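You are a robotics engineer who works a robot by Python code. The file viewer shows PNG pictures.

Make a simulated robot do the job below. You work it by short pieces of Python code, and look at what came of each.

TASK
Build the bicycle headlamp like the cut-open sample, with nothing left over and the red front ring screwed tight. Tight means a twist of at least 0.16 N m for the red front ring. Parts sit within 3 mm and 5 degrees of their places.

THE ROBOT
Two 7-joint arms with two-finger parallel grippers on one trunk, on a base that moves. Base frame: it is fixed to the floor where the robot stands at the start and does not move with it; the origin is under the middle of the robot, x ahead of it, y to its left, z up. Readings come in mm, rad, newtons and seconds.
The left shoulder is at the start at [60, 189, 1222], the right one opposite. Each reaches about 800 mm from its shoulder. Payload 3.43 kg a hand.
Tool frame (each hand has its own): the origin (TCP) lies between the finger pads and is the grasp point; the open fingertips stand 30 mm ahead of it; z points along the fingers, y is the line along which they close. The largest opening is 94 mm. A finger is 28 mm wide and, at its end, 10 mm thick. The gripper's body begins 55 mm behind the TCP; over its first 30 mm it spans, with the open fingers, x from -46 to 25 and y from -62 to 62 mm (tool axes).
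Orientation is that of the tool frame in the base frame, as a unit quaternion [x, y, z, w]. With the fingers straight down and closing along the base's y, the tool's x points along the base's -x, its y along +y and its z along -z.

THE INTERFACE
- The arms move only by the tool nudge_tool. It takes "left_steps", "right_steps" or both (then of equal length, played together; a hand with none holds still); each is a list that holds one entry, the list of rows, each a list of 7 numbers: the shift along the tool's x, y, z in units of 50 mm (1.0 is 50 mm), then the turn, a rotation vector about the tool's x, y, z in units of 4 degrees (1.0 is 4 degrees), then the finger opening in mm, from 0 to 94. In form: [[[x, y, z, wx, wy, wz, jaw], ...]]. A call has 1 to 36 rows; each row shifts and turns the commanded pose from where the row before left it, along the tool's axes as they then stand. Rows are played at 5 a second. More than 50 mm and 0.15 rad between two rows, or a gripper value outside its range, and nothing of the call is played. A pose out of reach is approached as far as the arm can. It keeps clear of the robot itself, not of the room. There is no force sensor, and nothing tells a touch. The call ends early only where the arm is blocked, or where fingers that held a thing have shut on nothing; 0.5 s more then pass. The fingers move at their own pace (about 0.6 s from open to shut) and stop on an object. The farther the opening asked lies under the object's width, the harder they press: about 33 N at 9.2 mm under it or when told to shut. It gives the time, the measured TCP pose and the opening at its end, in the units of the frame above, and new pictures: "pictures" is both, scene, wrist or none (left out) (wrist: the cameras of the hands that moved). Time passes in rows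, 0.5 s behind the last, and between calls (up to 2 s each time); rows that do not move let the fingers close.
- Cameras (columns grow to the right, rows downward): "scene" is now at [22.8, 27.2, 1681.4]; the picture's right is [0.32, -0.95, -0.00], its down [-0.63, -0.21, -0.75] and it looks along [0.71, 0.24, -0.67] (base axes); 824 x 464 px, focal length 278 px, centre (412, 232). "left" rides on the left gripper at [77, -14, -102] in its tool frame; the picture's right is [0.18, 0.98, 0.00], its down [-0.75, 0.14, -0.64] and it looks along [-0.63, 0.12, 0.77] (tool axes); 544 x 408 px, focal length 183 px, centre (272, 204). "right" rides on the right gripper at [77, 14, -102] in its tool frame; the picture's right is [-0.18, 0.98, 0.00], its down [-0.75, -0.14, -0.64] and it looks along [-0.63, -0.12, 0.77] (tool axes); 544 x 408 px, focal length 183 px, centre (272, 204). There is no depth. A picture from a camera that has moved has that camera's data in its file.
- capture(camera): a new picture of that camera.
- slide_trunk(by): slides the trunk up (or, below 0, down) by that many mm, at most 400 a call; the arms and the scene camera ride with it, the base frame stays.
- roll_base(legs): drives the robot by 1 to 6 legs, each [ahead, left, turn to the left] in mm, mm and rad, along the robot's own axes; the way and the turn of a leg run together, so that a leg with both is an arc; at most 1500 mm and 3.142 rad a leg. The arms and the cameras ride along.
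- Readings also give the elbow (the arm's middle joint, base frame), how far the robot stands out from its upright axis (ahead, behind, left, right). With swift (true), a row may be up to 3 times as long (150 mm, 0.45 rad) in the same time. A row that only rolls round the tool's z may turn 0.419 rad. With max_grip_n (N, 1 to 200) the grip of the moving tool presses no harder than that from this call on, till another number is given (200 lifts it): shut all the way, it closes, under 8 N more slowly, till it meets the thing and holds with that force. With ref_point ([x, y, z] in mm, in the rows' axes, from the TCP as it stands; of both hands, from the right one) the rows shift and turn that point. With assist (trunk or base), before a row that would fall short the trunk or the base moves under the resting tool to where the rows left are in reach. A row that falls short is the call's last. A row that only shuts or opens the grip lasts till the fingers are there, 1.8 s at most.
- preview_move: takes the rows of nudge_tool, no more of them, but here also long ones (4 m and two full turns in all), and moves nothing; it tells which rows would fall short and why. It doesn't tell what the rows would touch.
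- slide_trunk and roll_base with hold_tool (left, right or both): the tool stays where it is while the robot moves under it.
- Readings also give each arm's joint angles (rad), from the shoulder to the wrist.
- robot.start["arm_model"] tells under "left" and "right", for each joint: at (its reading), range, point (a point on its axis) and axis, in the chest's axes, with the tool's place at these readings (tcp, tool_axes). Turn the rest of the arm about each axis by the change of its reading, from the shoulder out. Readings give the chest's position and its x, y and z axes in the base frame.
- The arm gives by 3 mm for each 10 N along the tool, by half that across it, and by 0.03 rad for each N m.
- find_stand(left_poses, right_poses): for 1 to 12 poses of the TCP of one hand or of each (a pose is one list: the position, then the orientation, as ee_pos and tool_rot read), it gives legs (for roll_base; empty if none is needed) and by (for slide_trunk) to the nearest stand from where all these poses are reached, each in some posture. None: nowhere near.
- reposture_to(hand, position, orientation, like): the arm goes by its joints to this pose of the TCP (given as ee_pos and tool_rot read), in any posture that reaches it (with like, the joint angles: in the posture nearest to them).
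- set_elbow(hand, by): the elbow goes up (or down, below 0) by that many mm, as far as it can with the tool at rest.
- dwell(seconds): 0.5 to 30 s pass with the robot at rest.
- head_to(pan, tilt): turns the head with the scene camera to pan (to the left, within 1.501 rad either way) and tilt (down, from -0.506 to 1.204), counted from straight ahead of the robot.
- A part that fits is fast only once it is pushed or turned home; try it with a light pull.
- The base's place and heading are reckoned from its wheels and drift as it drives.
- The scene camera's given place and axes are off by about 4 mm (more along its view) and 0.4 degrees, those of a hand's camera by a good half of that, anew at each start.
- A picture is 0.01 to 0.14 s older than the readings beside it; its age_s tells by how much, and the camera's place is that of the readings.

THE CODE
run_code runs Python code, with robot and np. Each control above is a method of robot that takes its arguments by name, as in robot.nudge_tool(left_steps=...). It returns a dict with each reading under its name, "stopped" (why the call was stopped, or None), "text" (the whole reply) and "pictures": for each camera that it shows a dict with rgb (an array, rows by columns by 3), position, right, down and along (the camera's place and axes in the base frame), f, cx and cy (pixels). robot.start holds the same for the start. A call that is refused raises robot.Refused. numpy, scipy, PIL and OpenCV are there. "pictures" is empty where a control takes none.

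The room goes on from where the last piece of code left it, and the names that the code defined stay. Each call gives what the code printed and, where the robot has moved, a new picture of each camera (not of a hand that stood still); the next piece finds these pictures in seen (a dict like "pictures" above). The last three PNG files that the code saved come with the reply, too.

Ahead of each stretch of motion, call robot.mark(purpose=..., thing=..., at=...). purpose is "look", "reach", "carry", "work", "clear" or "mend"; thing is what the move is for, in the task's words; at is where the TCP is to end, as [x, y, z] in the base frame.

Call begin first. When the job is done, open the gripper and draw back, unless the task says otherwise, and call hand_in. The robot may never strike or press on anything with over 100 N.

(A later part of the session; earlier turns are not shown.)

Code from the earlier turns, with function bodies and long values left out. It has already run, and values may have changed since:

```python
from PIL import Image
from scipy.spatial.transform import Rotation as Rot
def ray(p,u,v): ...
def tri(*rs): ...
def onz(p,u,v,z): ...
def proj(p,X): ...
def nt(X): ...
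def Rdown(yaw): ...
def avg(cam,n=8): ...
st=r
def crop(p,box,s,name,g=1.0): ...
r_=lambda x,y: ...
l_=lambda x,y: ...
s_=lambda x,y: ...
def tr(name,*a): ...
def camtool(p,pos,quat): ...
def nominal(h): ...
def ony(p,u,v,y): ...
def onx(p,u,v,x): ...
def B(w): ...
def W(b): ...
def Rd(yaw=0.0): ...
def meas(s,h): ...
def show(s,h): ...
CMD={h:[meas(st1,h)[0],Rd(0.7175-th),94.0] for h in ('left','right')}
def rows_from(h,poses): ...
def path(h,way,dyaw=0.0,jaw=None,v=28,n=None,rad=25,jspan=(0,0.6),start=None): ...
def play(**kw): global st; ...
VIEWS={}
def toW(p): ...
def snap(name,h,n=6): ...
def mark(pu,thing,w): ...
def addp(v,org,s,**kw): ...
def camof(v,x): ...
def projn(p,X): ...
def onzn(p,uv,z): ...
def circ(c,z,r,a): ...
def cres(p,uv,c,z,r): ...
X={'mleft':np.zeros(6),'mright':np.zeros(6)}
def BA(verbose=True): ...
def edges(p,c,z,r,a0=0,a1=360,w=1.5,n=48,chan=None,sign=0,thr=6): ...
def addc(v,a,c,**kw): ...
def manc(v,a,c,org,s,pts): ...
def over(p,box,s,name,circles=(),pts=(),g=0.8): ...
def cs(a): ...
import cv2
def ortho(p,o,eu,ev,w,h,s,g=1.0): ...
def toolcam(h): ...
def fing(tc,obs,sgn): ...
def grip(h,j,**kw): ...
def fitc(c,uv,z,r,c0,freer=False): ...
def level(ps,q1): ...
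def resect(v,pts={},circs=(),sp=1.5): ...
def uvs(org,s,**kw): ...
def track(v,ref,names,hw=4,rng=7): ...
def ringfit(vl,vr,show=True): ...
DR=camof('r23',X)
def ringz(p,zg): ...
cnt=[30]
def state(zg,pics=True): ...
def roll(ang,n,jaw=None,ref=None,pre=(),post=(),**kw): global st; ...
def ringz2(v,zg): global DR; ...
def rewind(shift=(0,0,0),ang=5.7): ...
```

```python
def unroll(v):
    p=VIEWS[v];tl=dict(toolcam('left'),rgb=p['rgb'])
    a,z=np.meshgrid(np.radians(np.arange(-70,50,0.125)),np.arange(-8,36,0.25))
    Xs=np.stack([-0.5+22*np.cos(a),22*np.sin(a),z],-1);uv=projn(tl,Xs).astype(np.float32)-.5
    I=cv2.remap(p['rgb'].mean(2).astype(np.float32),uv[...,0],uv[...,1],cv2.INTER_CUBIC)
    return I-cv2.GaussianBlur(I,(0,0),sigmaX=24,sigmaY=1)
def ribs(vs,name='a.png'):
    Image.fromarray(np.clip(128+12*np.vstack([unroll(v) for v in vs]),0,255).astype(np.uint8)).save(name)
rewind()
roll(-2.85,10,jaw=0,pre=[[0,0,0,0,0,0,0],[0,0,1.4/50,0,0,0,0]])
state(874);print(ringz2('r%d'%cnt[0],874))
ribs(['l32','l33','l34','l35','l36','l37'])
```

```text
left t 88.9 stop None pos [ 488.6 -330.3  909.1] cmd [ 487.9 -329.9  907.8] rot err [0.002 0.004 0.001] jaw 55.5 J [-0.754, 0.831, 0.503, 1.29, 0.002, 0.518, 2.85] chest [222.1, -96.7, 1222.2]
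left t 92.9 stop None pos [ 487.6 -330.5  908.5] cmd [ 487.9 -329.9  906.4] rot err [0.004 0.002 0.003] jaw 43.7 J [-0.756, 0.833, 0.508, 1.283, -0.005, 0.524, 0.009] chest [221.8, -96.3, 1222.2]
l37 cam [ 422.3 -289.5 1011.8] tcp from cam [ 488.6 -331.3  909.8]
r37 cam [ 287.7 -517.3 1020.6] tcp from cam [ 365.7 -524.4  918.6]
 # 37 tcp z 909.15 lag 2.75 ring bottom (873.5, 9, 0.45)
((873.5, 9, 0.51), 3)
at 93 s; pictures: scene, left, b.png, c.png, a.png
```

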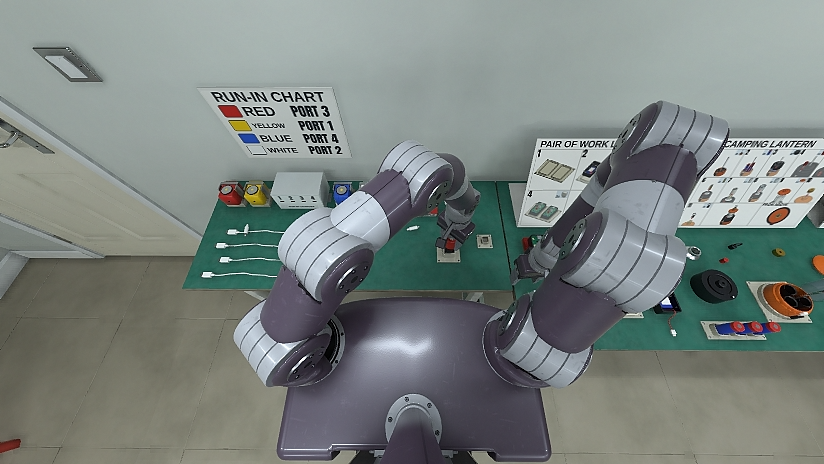

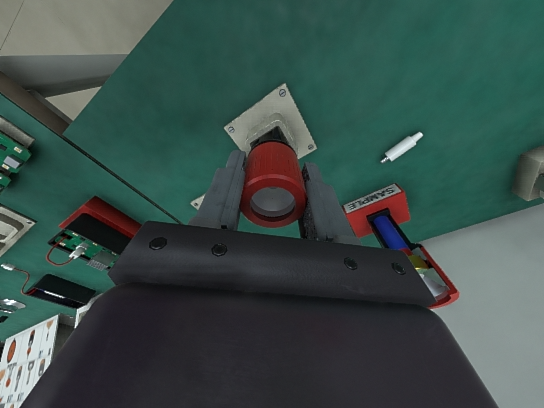

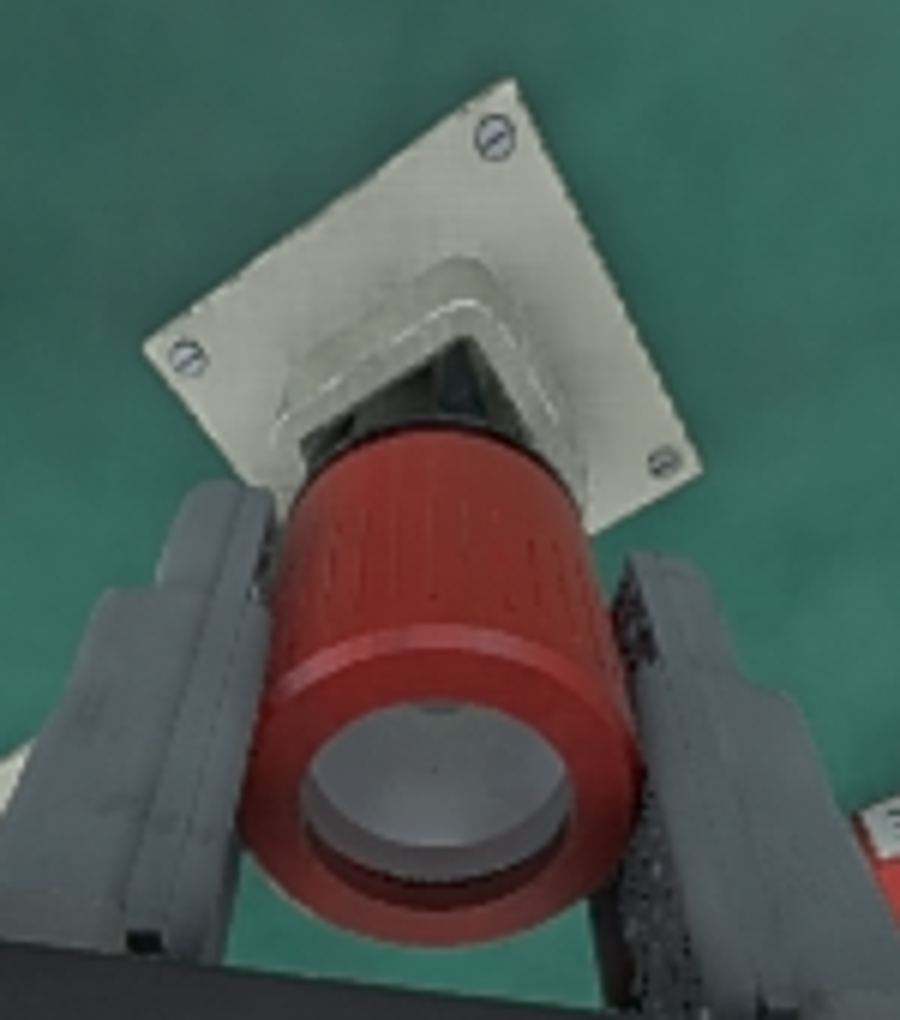

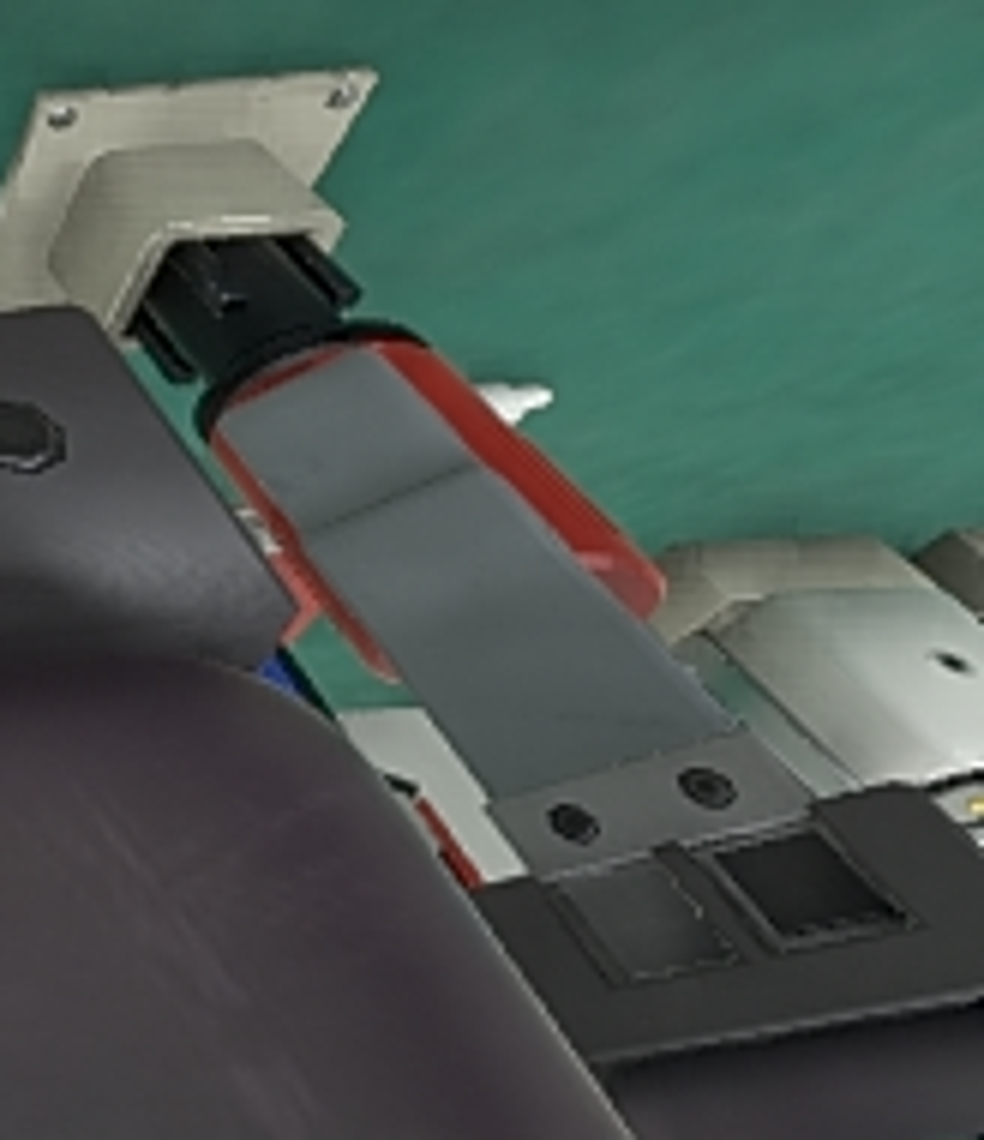

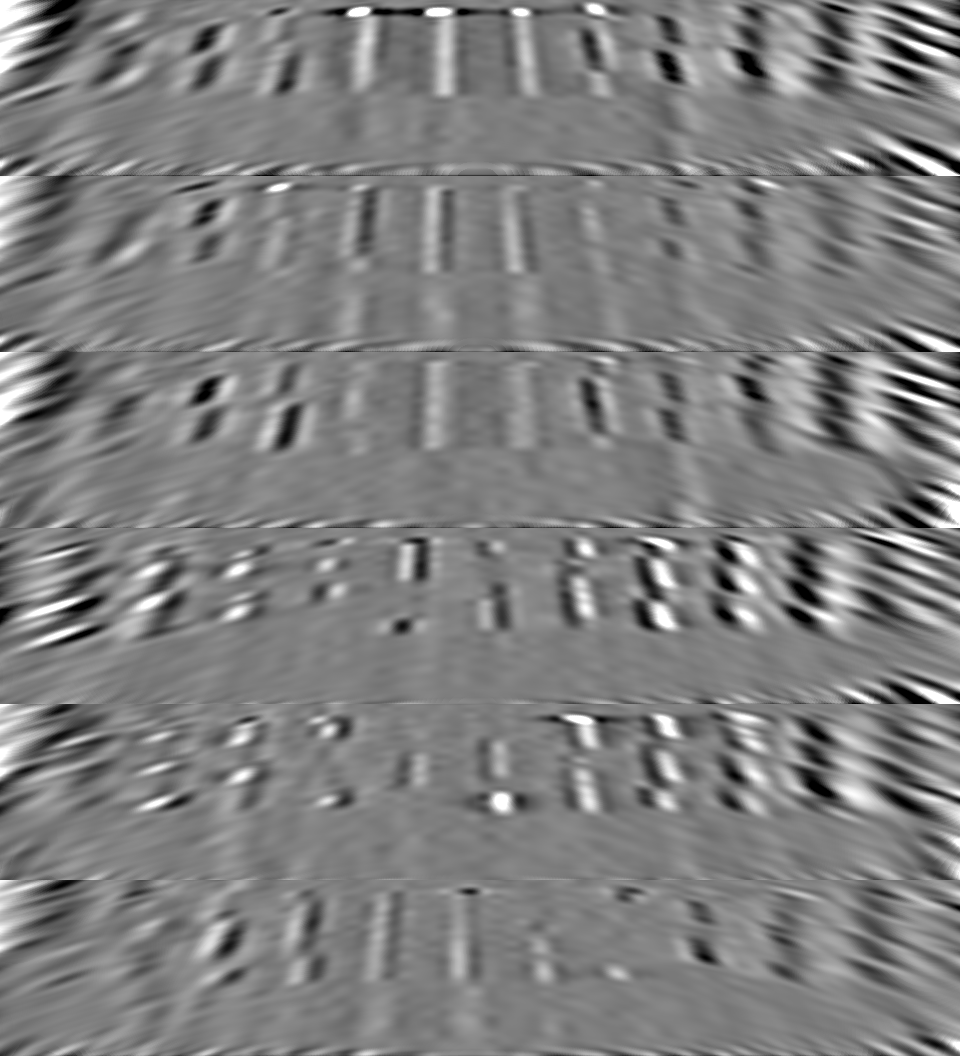

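```python
roll(-2.85,10)
state(873);print(ringz2('r%d'%cnt[0],873))
ribs(['l36','l37','l38'])
```

```text
left t 95.4 stop None pos [ 489.2 -330.8  908. ] cmd [ 487.9 -329.9  906.4] rot err [ 0.004  0.002 -0.   ] jaw 43.7 J [-0.754, 0.859, 0.468, 1.309, -0.002, 0.51, -2.847] chest [222.3, -97.2, 1223.2]
l38 cam [ 564.4 -350.  1009.3] tcp from cam [ 488.9 -329.1  907.3]
r38 cam [ 287.7 -517.6 1020.5] tcp from cam [ 365.7 -524.7  918.5]
 # 38 tcp z 907.65 lag 1.25 ring bottom (872.75, 14, 0.27)
((872.55, 14, 0.27), 3)
at 95 s; pictures: scene, left, b.png, c.png, a.png
```

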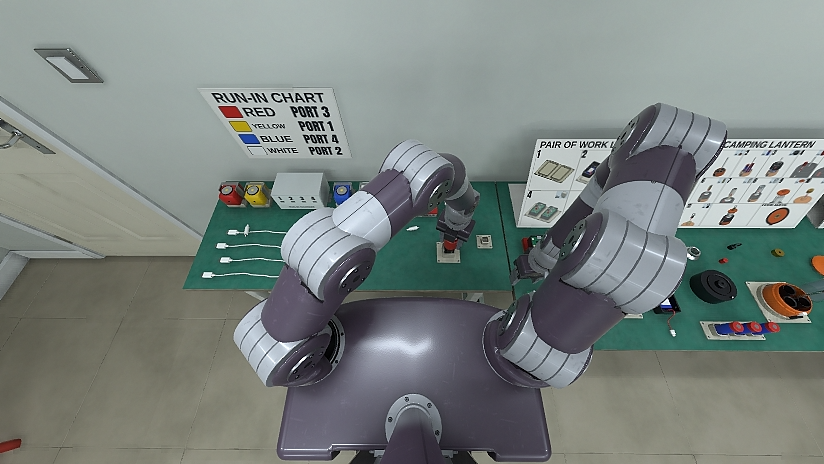

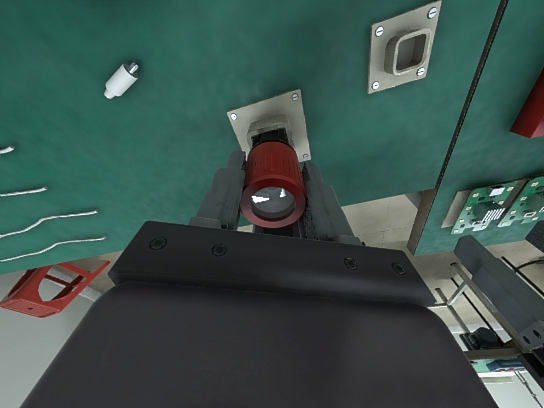

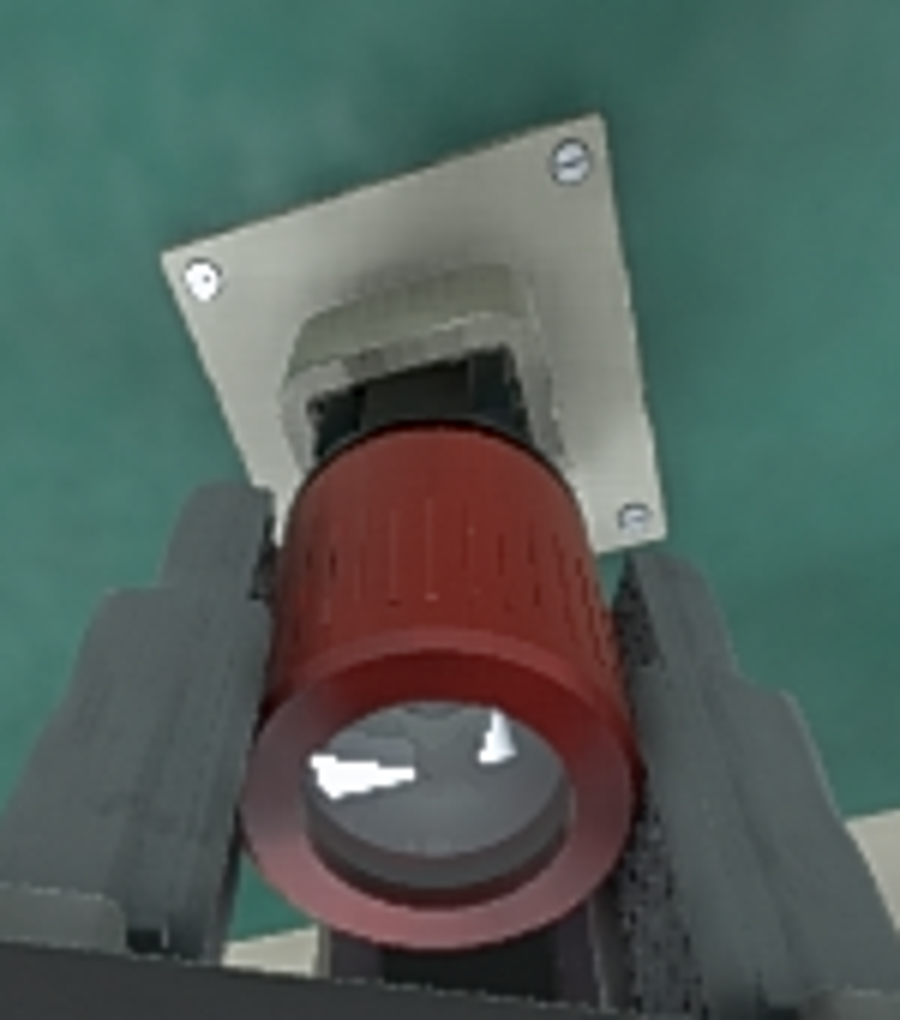

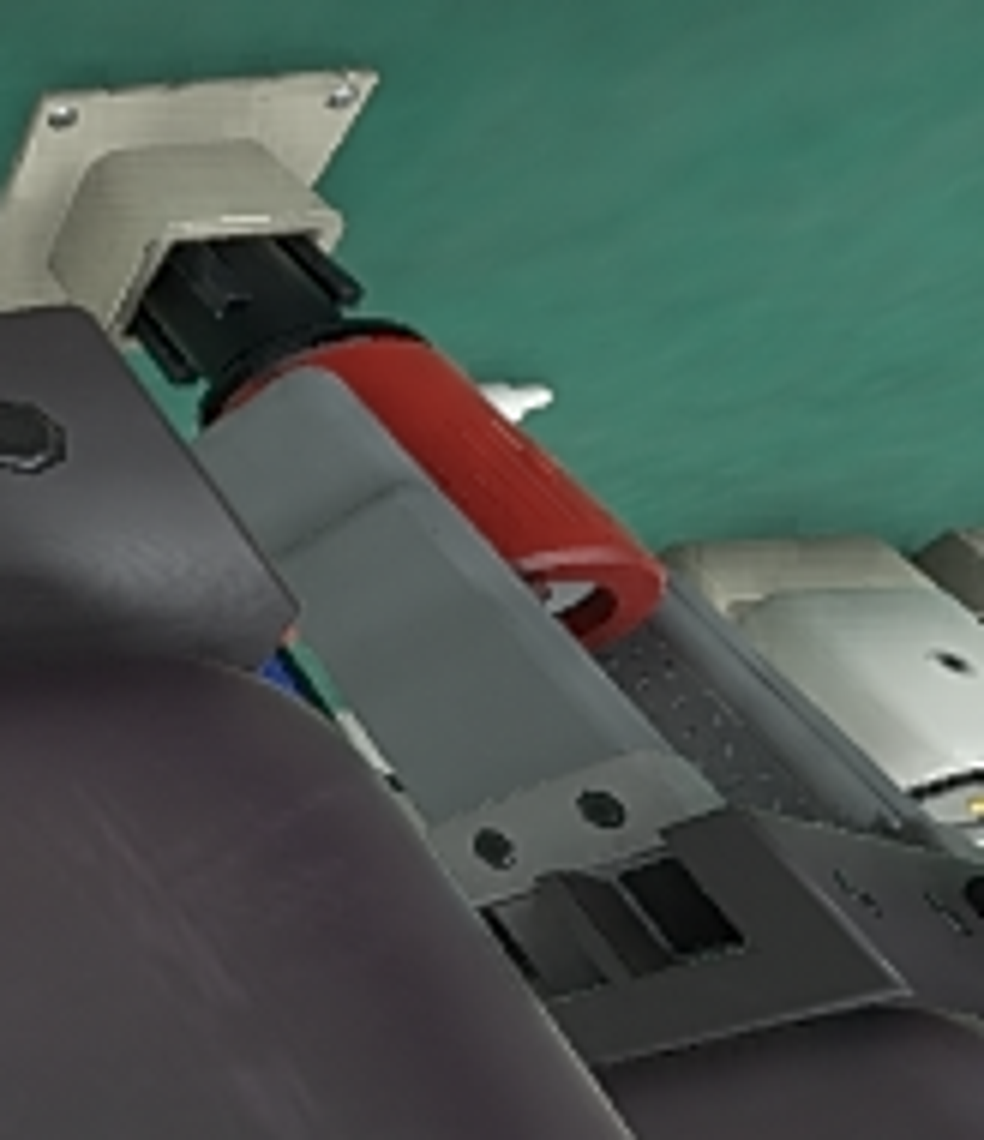

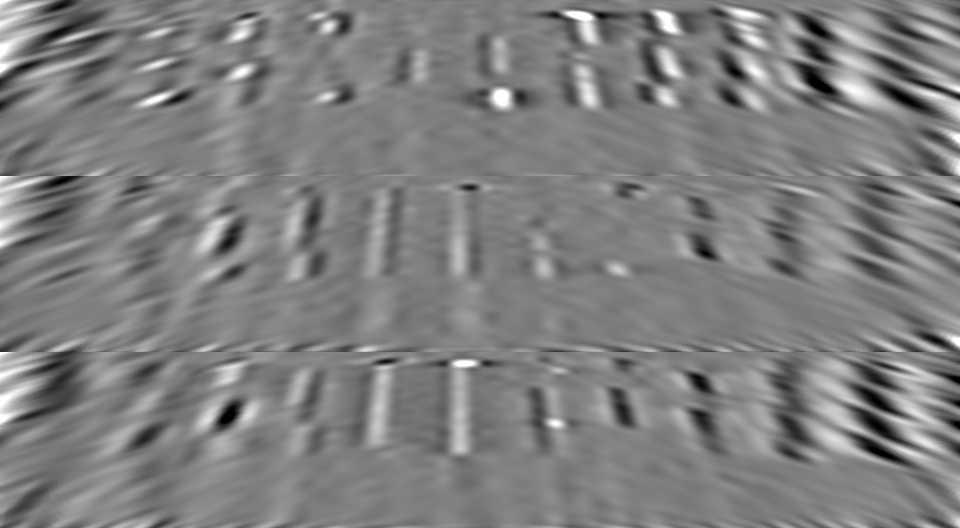

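```python
rewind()
state(873,False)
roll(-np.radians(95),6,jaw=0,pre=[[0,0,0,0,0,0,0],[0,0,0.8/50,0,0,0,0]])
state(873);print(ringz2('r%d'%cnt[0],873),'j7 expected',2.85-np.radians(95))
ribs(['l38','l39','l40'])
```

```text
left t 99.2 stop None pos [ 487.9 -331.1  908. ] cmd [ 487.9 -329.9  906.4] rot err [0.001 0.006 0.005] jaw 55.6 J [-0.752, 0.853, 0.478, 1.297, 0.009, 0.517, 2.848] chest [222.4, -97.4, 1223.2]
l39 cam [ 541.2 -390.5 1010.7] tcp from cam [ 489.8 -331.5  908.7]
r39 cam [ 287.7 -517.6 1020.5] tcp from cam [ 365.7 -524.7  918.5]
 # 39 tcp z 908.35 lag 1.95 ring bottom (873.35, 10, 0.15)
left t 102.4 stop None pos [ 487.9 -330.5  907.9] cmd [ 487.9 -329.9  905.6] rot err [0.003 0.004 0.003] jaw 43.7 J [-0.752, 0.853, 0.482, 1.293, 0.002, 0.517, 1.19] chest [221.8, -97.7, 1223.2]
l40 cam [ 425.9 -377.7 1011.2] tcp from cam [ 489.2 -331.6  909.2]
r40 cam [ 287.4 -517.6 1020.5] tcp from cam [ 365.4 -524.7  918.5]
 # 40 tcp z 908.55 lag 2.95 ring bottom (872.8, 31, 0.17)
((872.9, 31, 0.22), 3) j7 expected 1.191937210605387
at 102 s; pictures: scene, left, b.png, c.png, a.png
```

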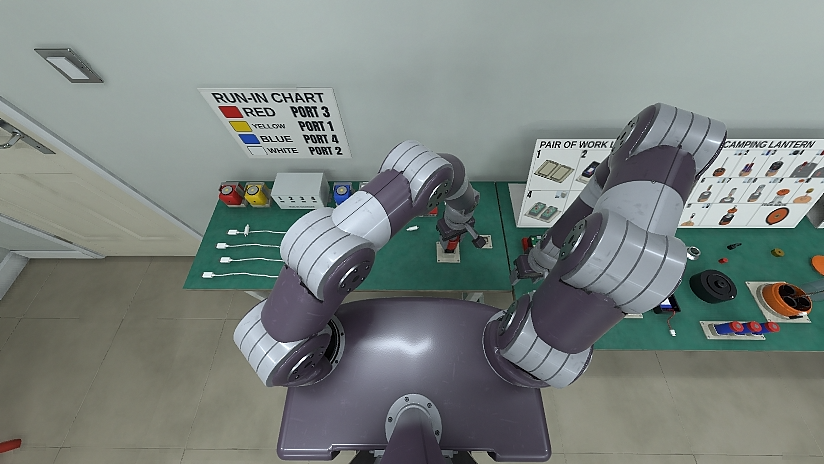

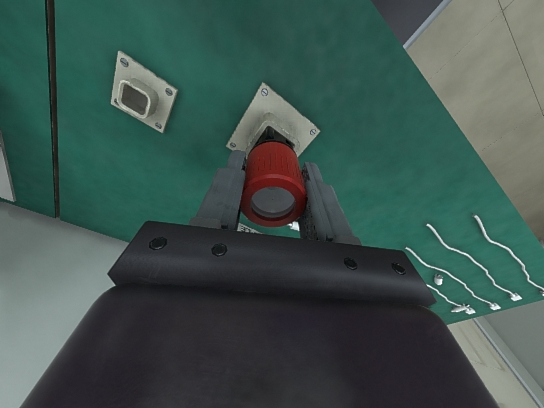

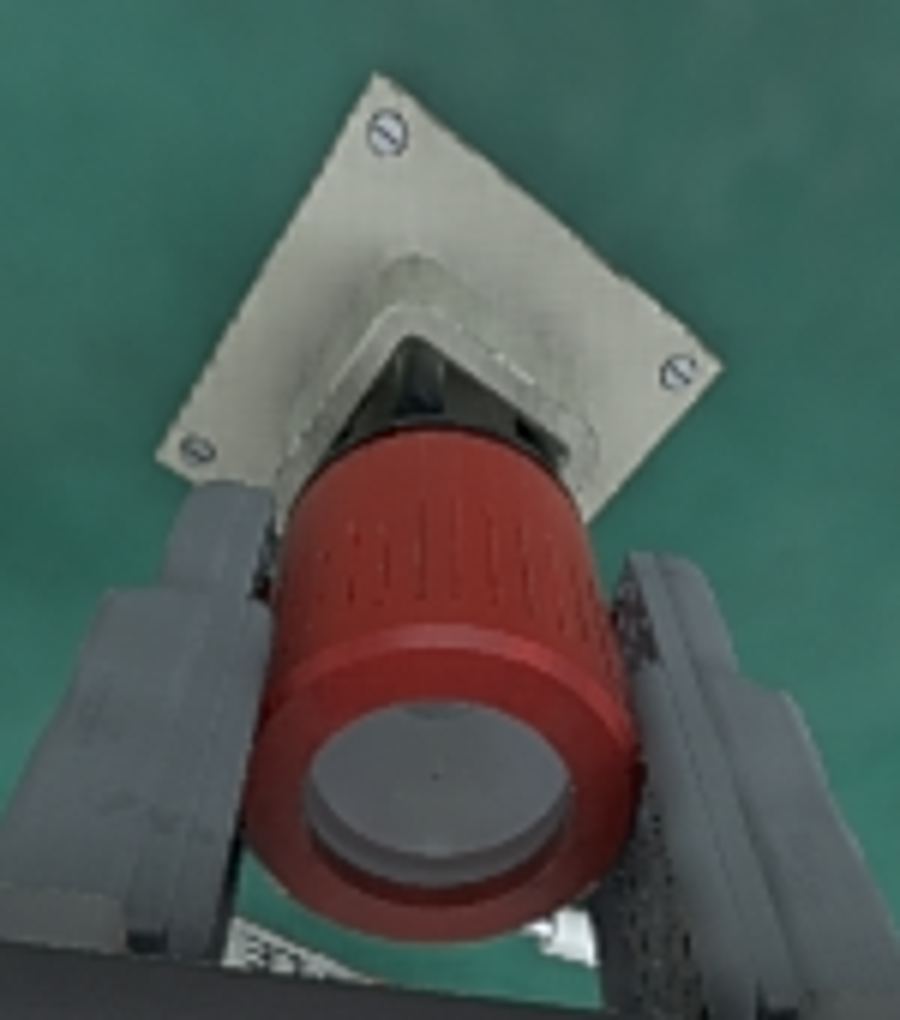

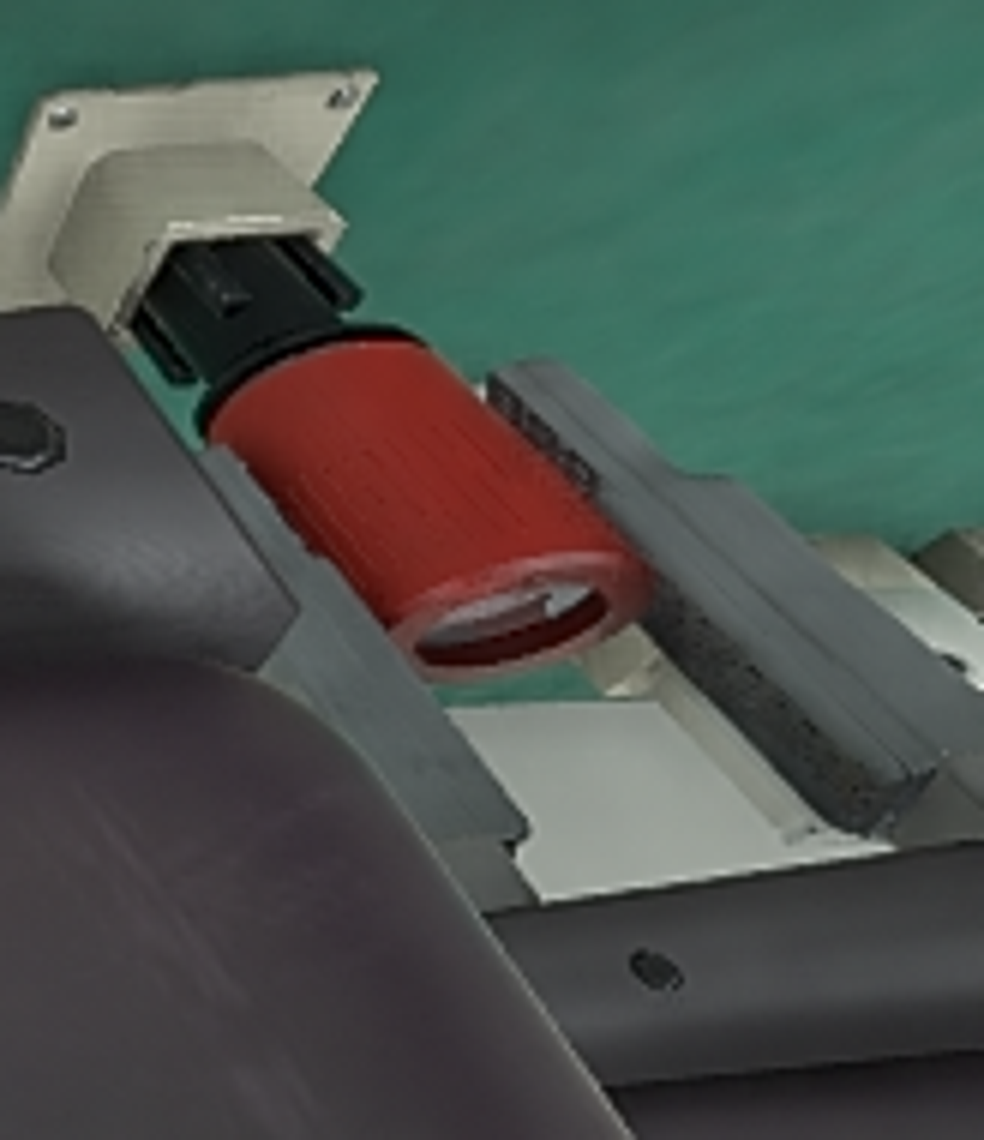

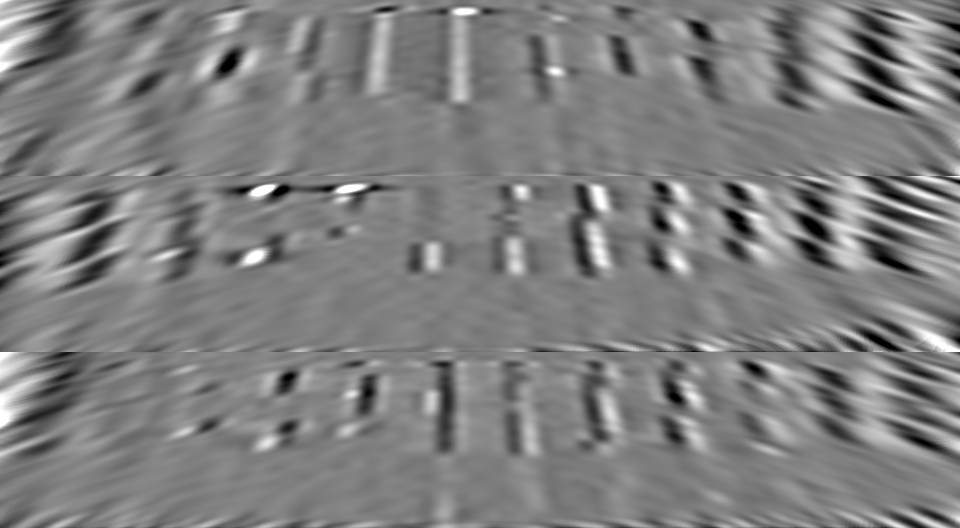

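```python
def yawerr():
    a=VIEWS['l%d'%cnt[0]];camof('l%d'%cnt[0],{**X,'vl%d'%cnt[0]:np.zeros(6)});J=st['left_joint angles']
    yaw=(CMD['left'][1]*Rd(0).inv()).as_rotvec()[2]
    e=(J[0]+J[6]+J[4]*np.cos(J[5])-yaw+np.pi)%(2*np.pi)-np.pi
    print('   yaw err pose',(a['prior'][1]*CMD['left'][1].inv()).as_rotvec()[2].round(4),'joints',round(e,4))
yawerr()
roll(-np.radians(95),7)
state(873);print(ringz2('r%d'%cnt[0],873));yawerr()
ribs(['l39','l40','l41'])
```

```text
yaw err pose 0.0008 joints -0.0058
left t 104.2 stop None pos [ 488.4 -329.3  907.4] cmd [ 487.9 -329.9  905.6] rot err [ 0.003  0.002 -0.   ] jaw 43.7 J [-0.754, 0.848, 0.49, 1.293, -0.002, 0.511, -0.463] chest [221.9, -97.0, 1223.2]
l41 cam [ 447.4 -262.8 1010. ] tcp from cam [ 487.7 -329.9  908. ]
r41 cam [ 287.5 -517.3 1020.6] tcp from cam [ 365.5 -524.4  918.6]
 # 41 tcp z 907.7 lag 2.1 ring bottom (871.4, 25, 0.3)
((871.7, 25, 0.39), 3)
   yaw err pose -0.0 joints -0.0062
at 104 s; pictures: scene, left, b.png, c.png, a.png
```

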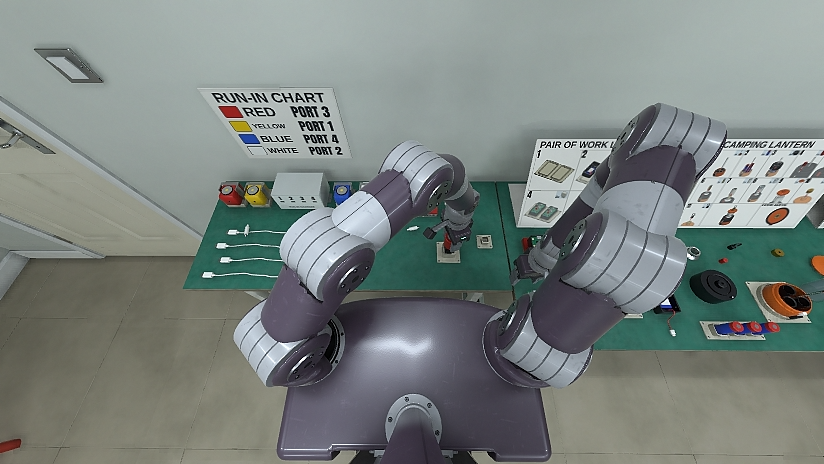

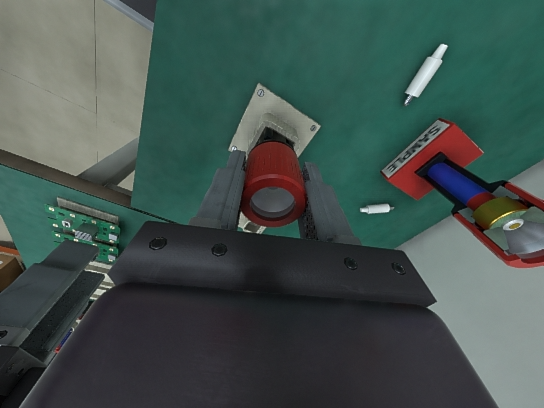

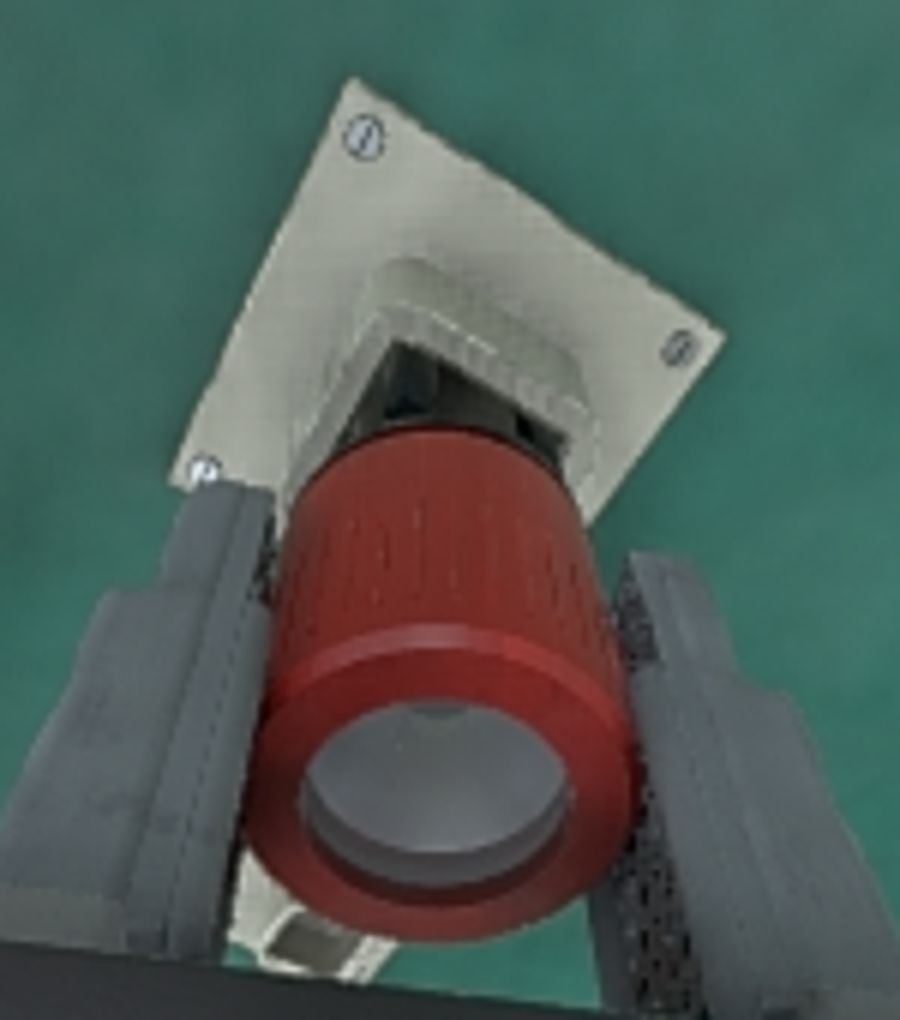

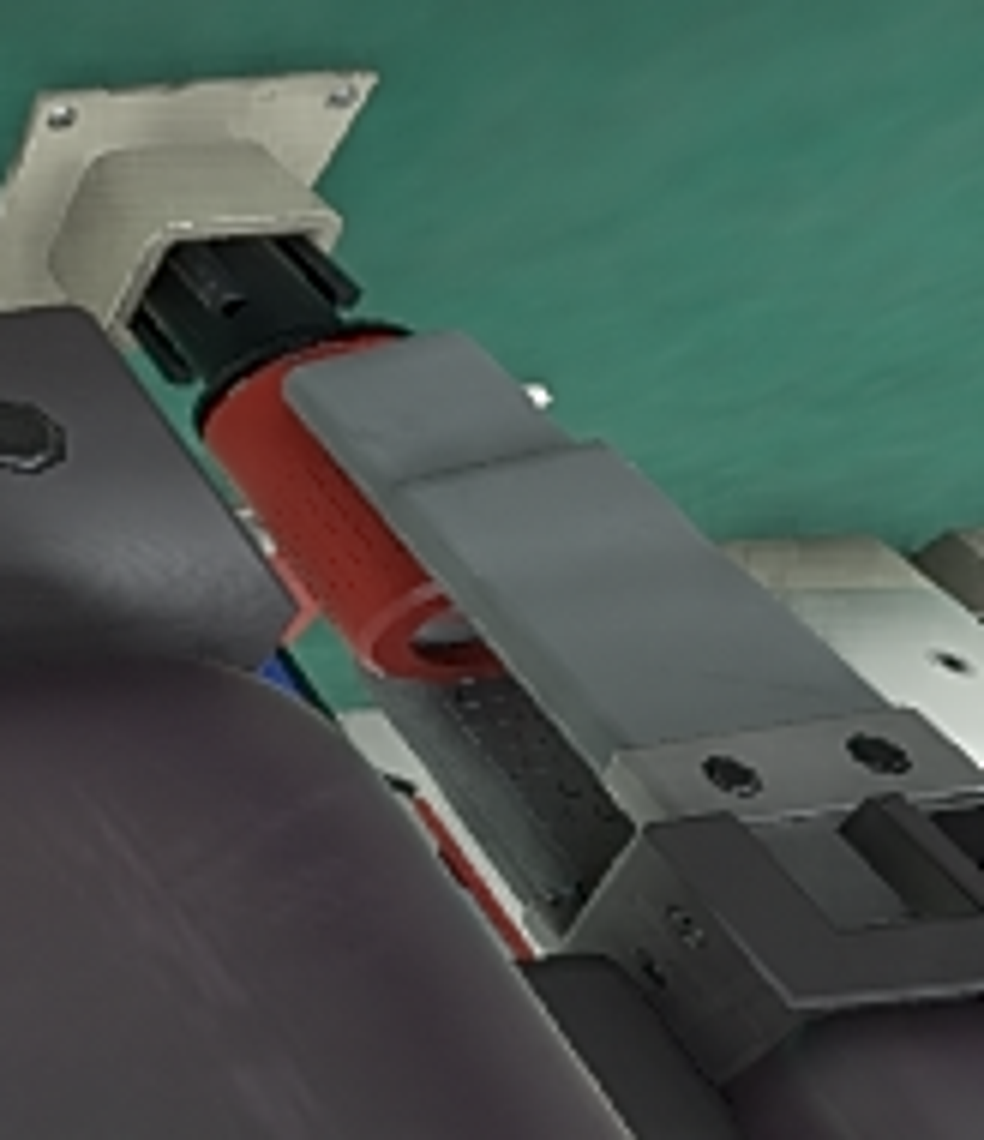

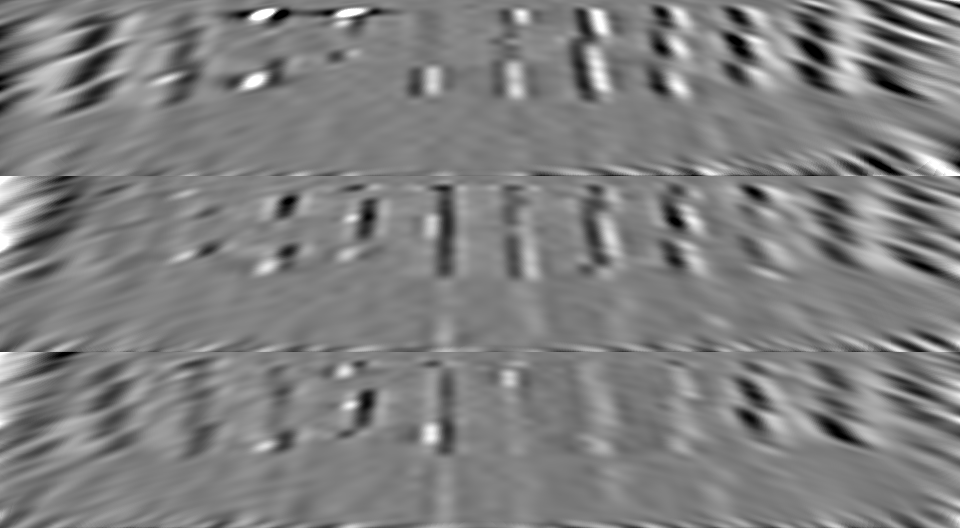

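```python
roll(-np.radians(65),5)
state(872);print(ringz2('r%d'%cnt[0],872));yawerr()
ribs(['l40','l41','l42'])
```

```text
left t 105.6 stop None pos [ 488.2 -331.5  906.9] cmd [ 487.9 -329.9  905.6] rot err [0.002 0.    0.002] jaw 43.7 J [-0.756, 0.845, 0.494, 1.292, -0.003, 0.51, -1.595] chest [222.2, -97.2, 1223.2]
l42 cam [ 532.5 -266.8 1009.9] tcp from cam [ 488.8 -331.8  907.9]
r42 cam [ 287.5 -517.4 1020.6] tcp from cam [ 365.5 -524.5  918.6]
 # 42 tcp z 907.4 lag 1.8 ring bottom (871.2, 32, 0.28)
((871.35, 32, 0.15), 3)
   yaw err pose 0.0009 joints -0.0067
at 106 s; pictures: scene, left, b.png, c.png, a.png
```

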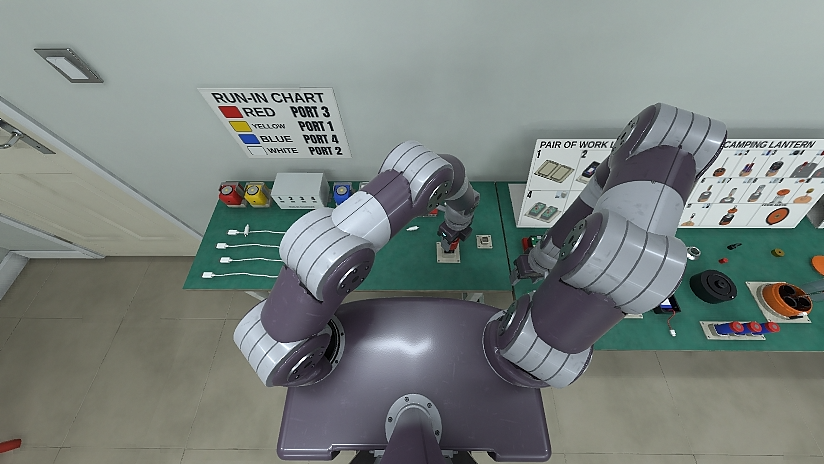

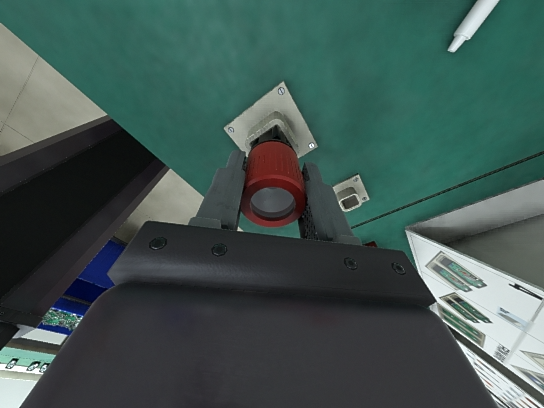

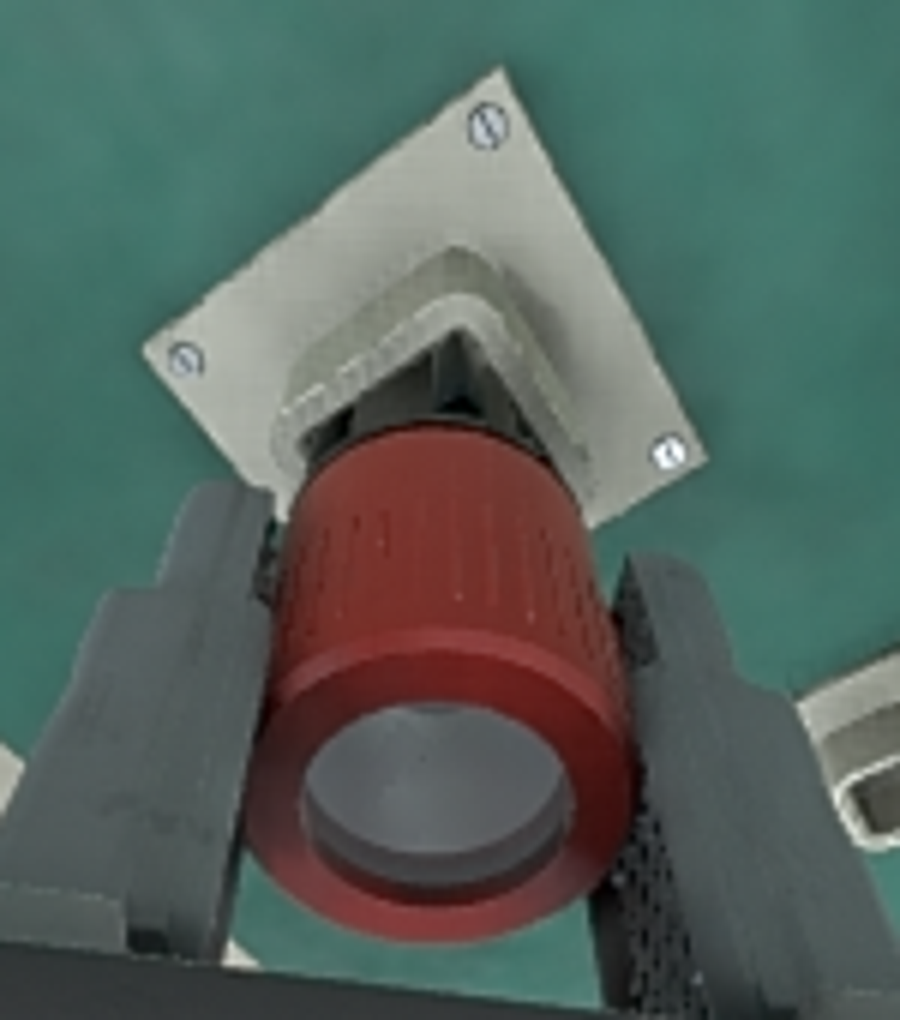

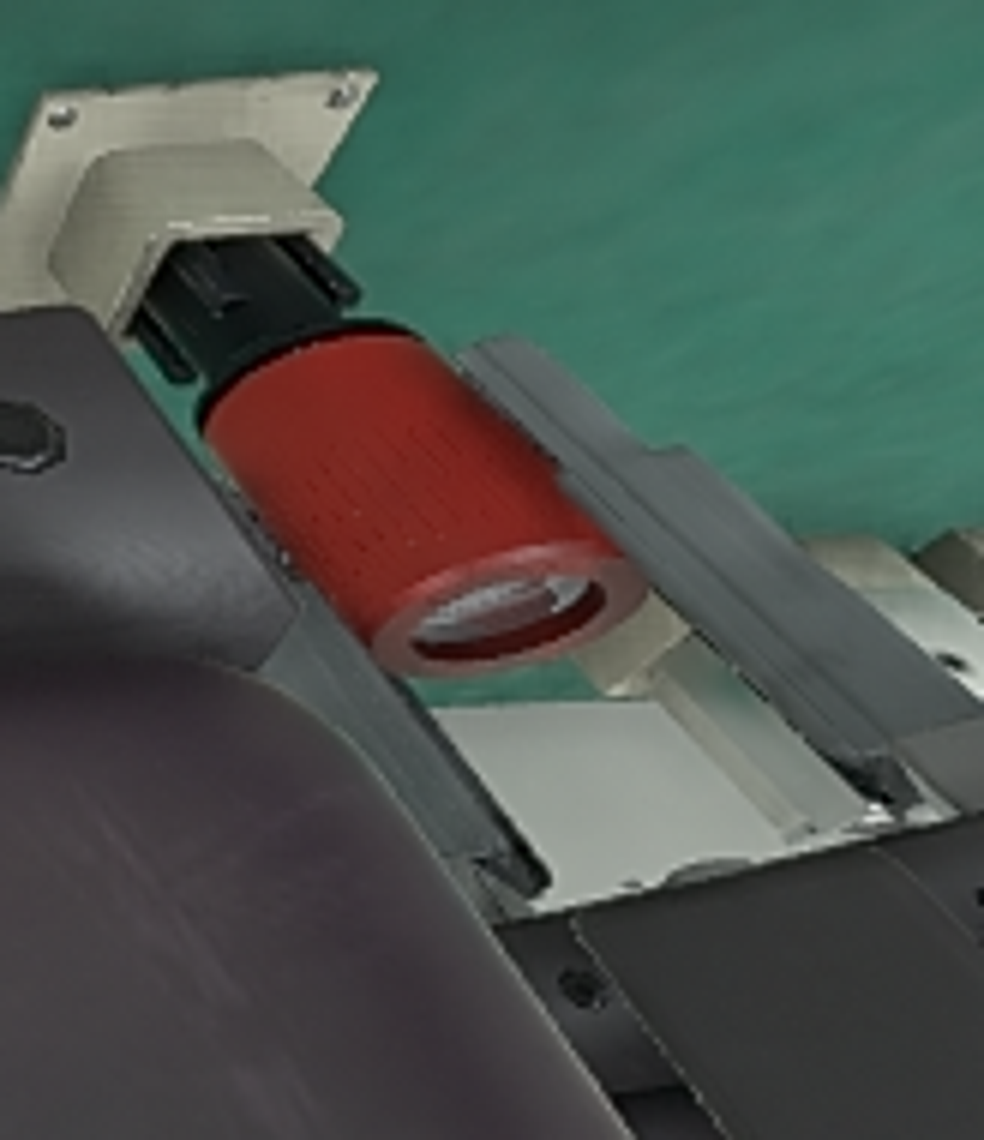

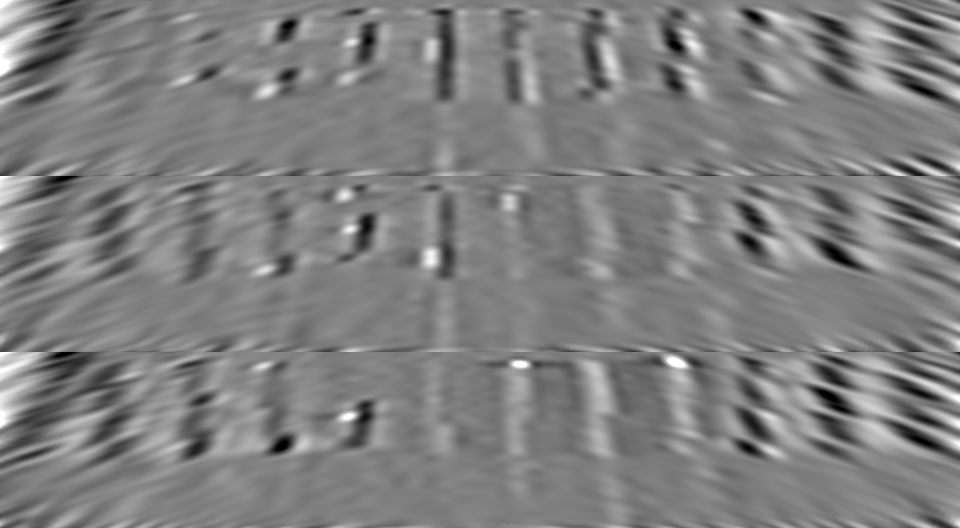

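```python
roll(-np.radians(74),5)
state(872);print(ringz2('r%d'%cnt[0],872));yawerr()
ribs(['l41','l42','l43'])
```

```text
left t 107.0 stop None pos [ 488.2 -331.7  906.6] cmd [ 487.9 -329.9  905.6] rot err [ 0.008 -0.003 -0.   ] jaw 43.2 J [-0.759, 0.846, 0.496, 1.285, -0.016, 0.515, -2.873] chest [222.3, -97.1, 1223.2]
l43 cam [ 562.8 -355.7 1008.1] tcp from cam [ 488.3 -331.5  906.1]
r43 cam [ 287.7 -517.4 1020.5] tcp from cam [ 365.7 -524.5  918.5]
 # 43 tcp z 906.35 lag 0.75 ring bottom (871.0, 16, 0.28)
((870.9, 17, 0.25), 3)
   yaw err pose 0.0007 joints -0.0074
at 107 s; pictures: scene, left, b.png, c.png, a.png
```

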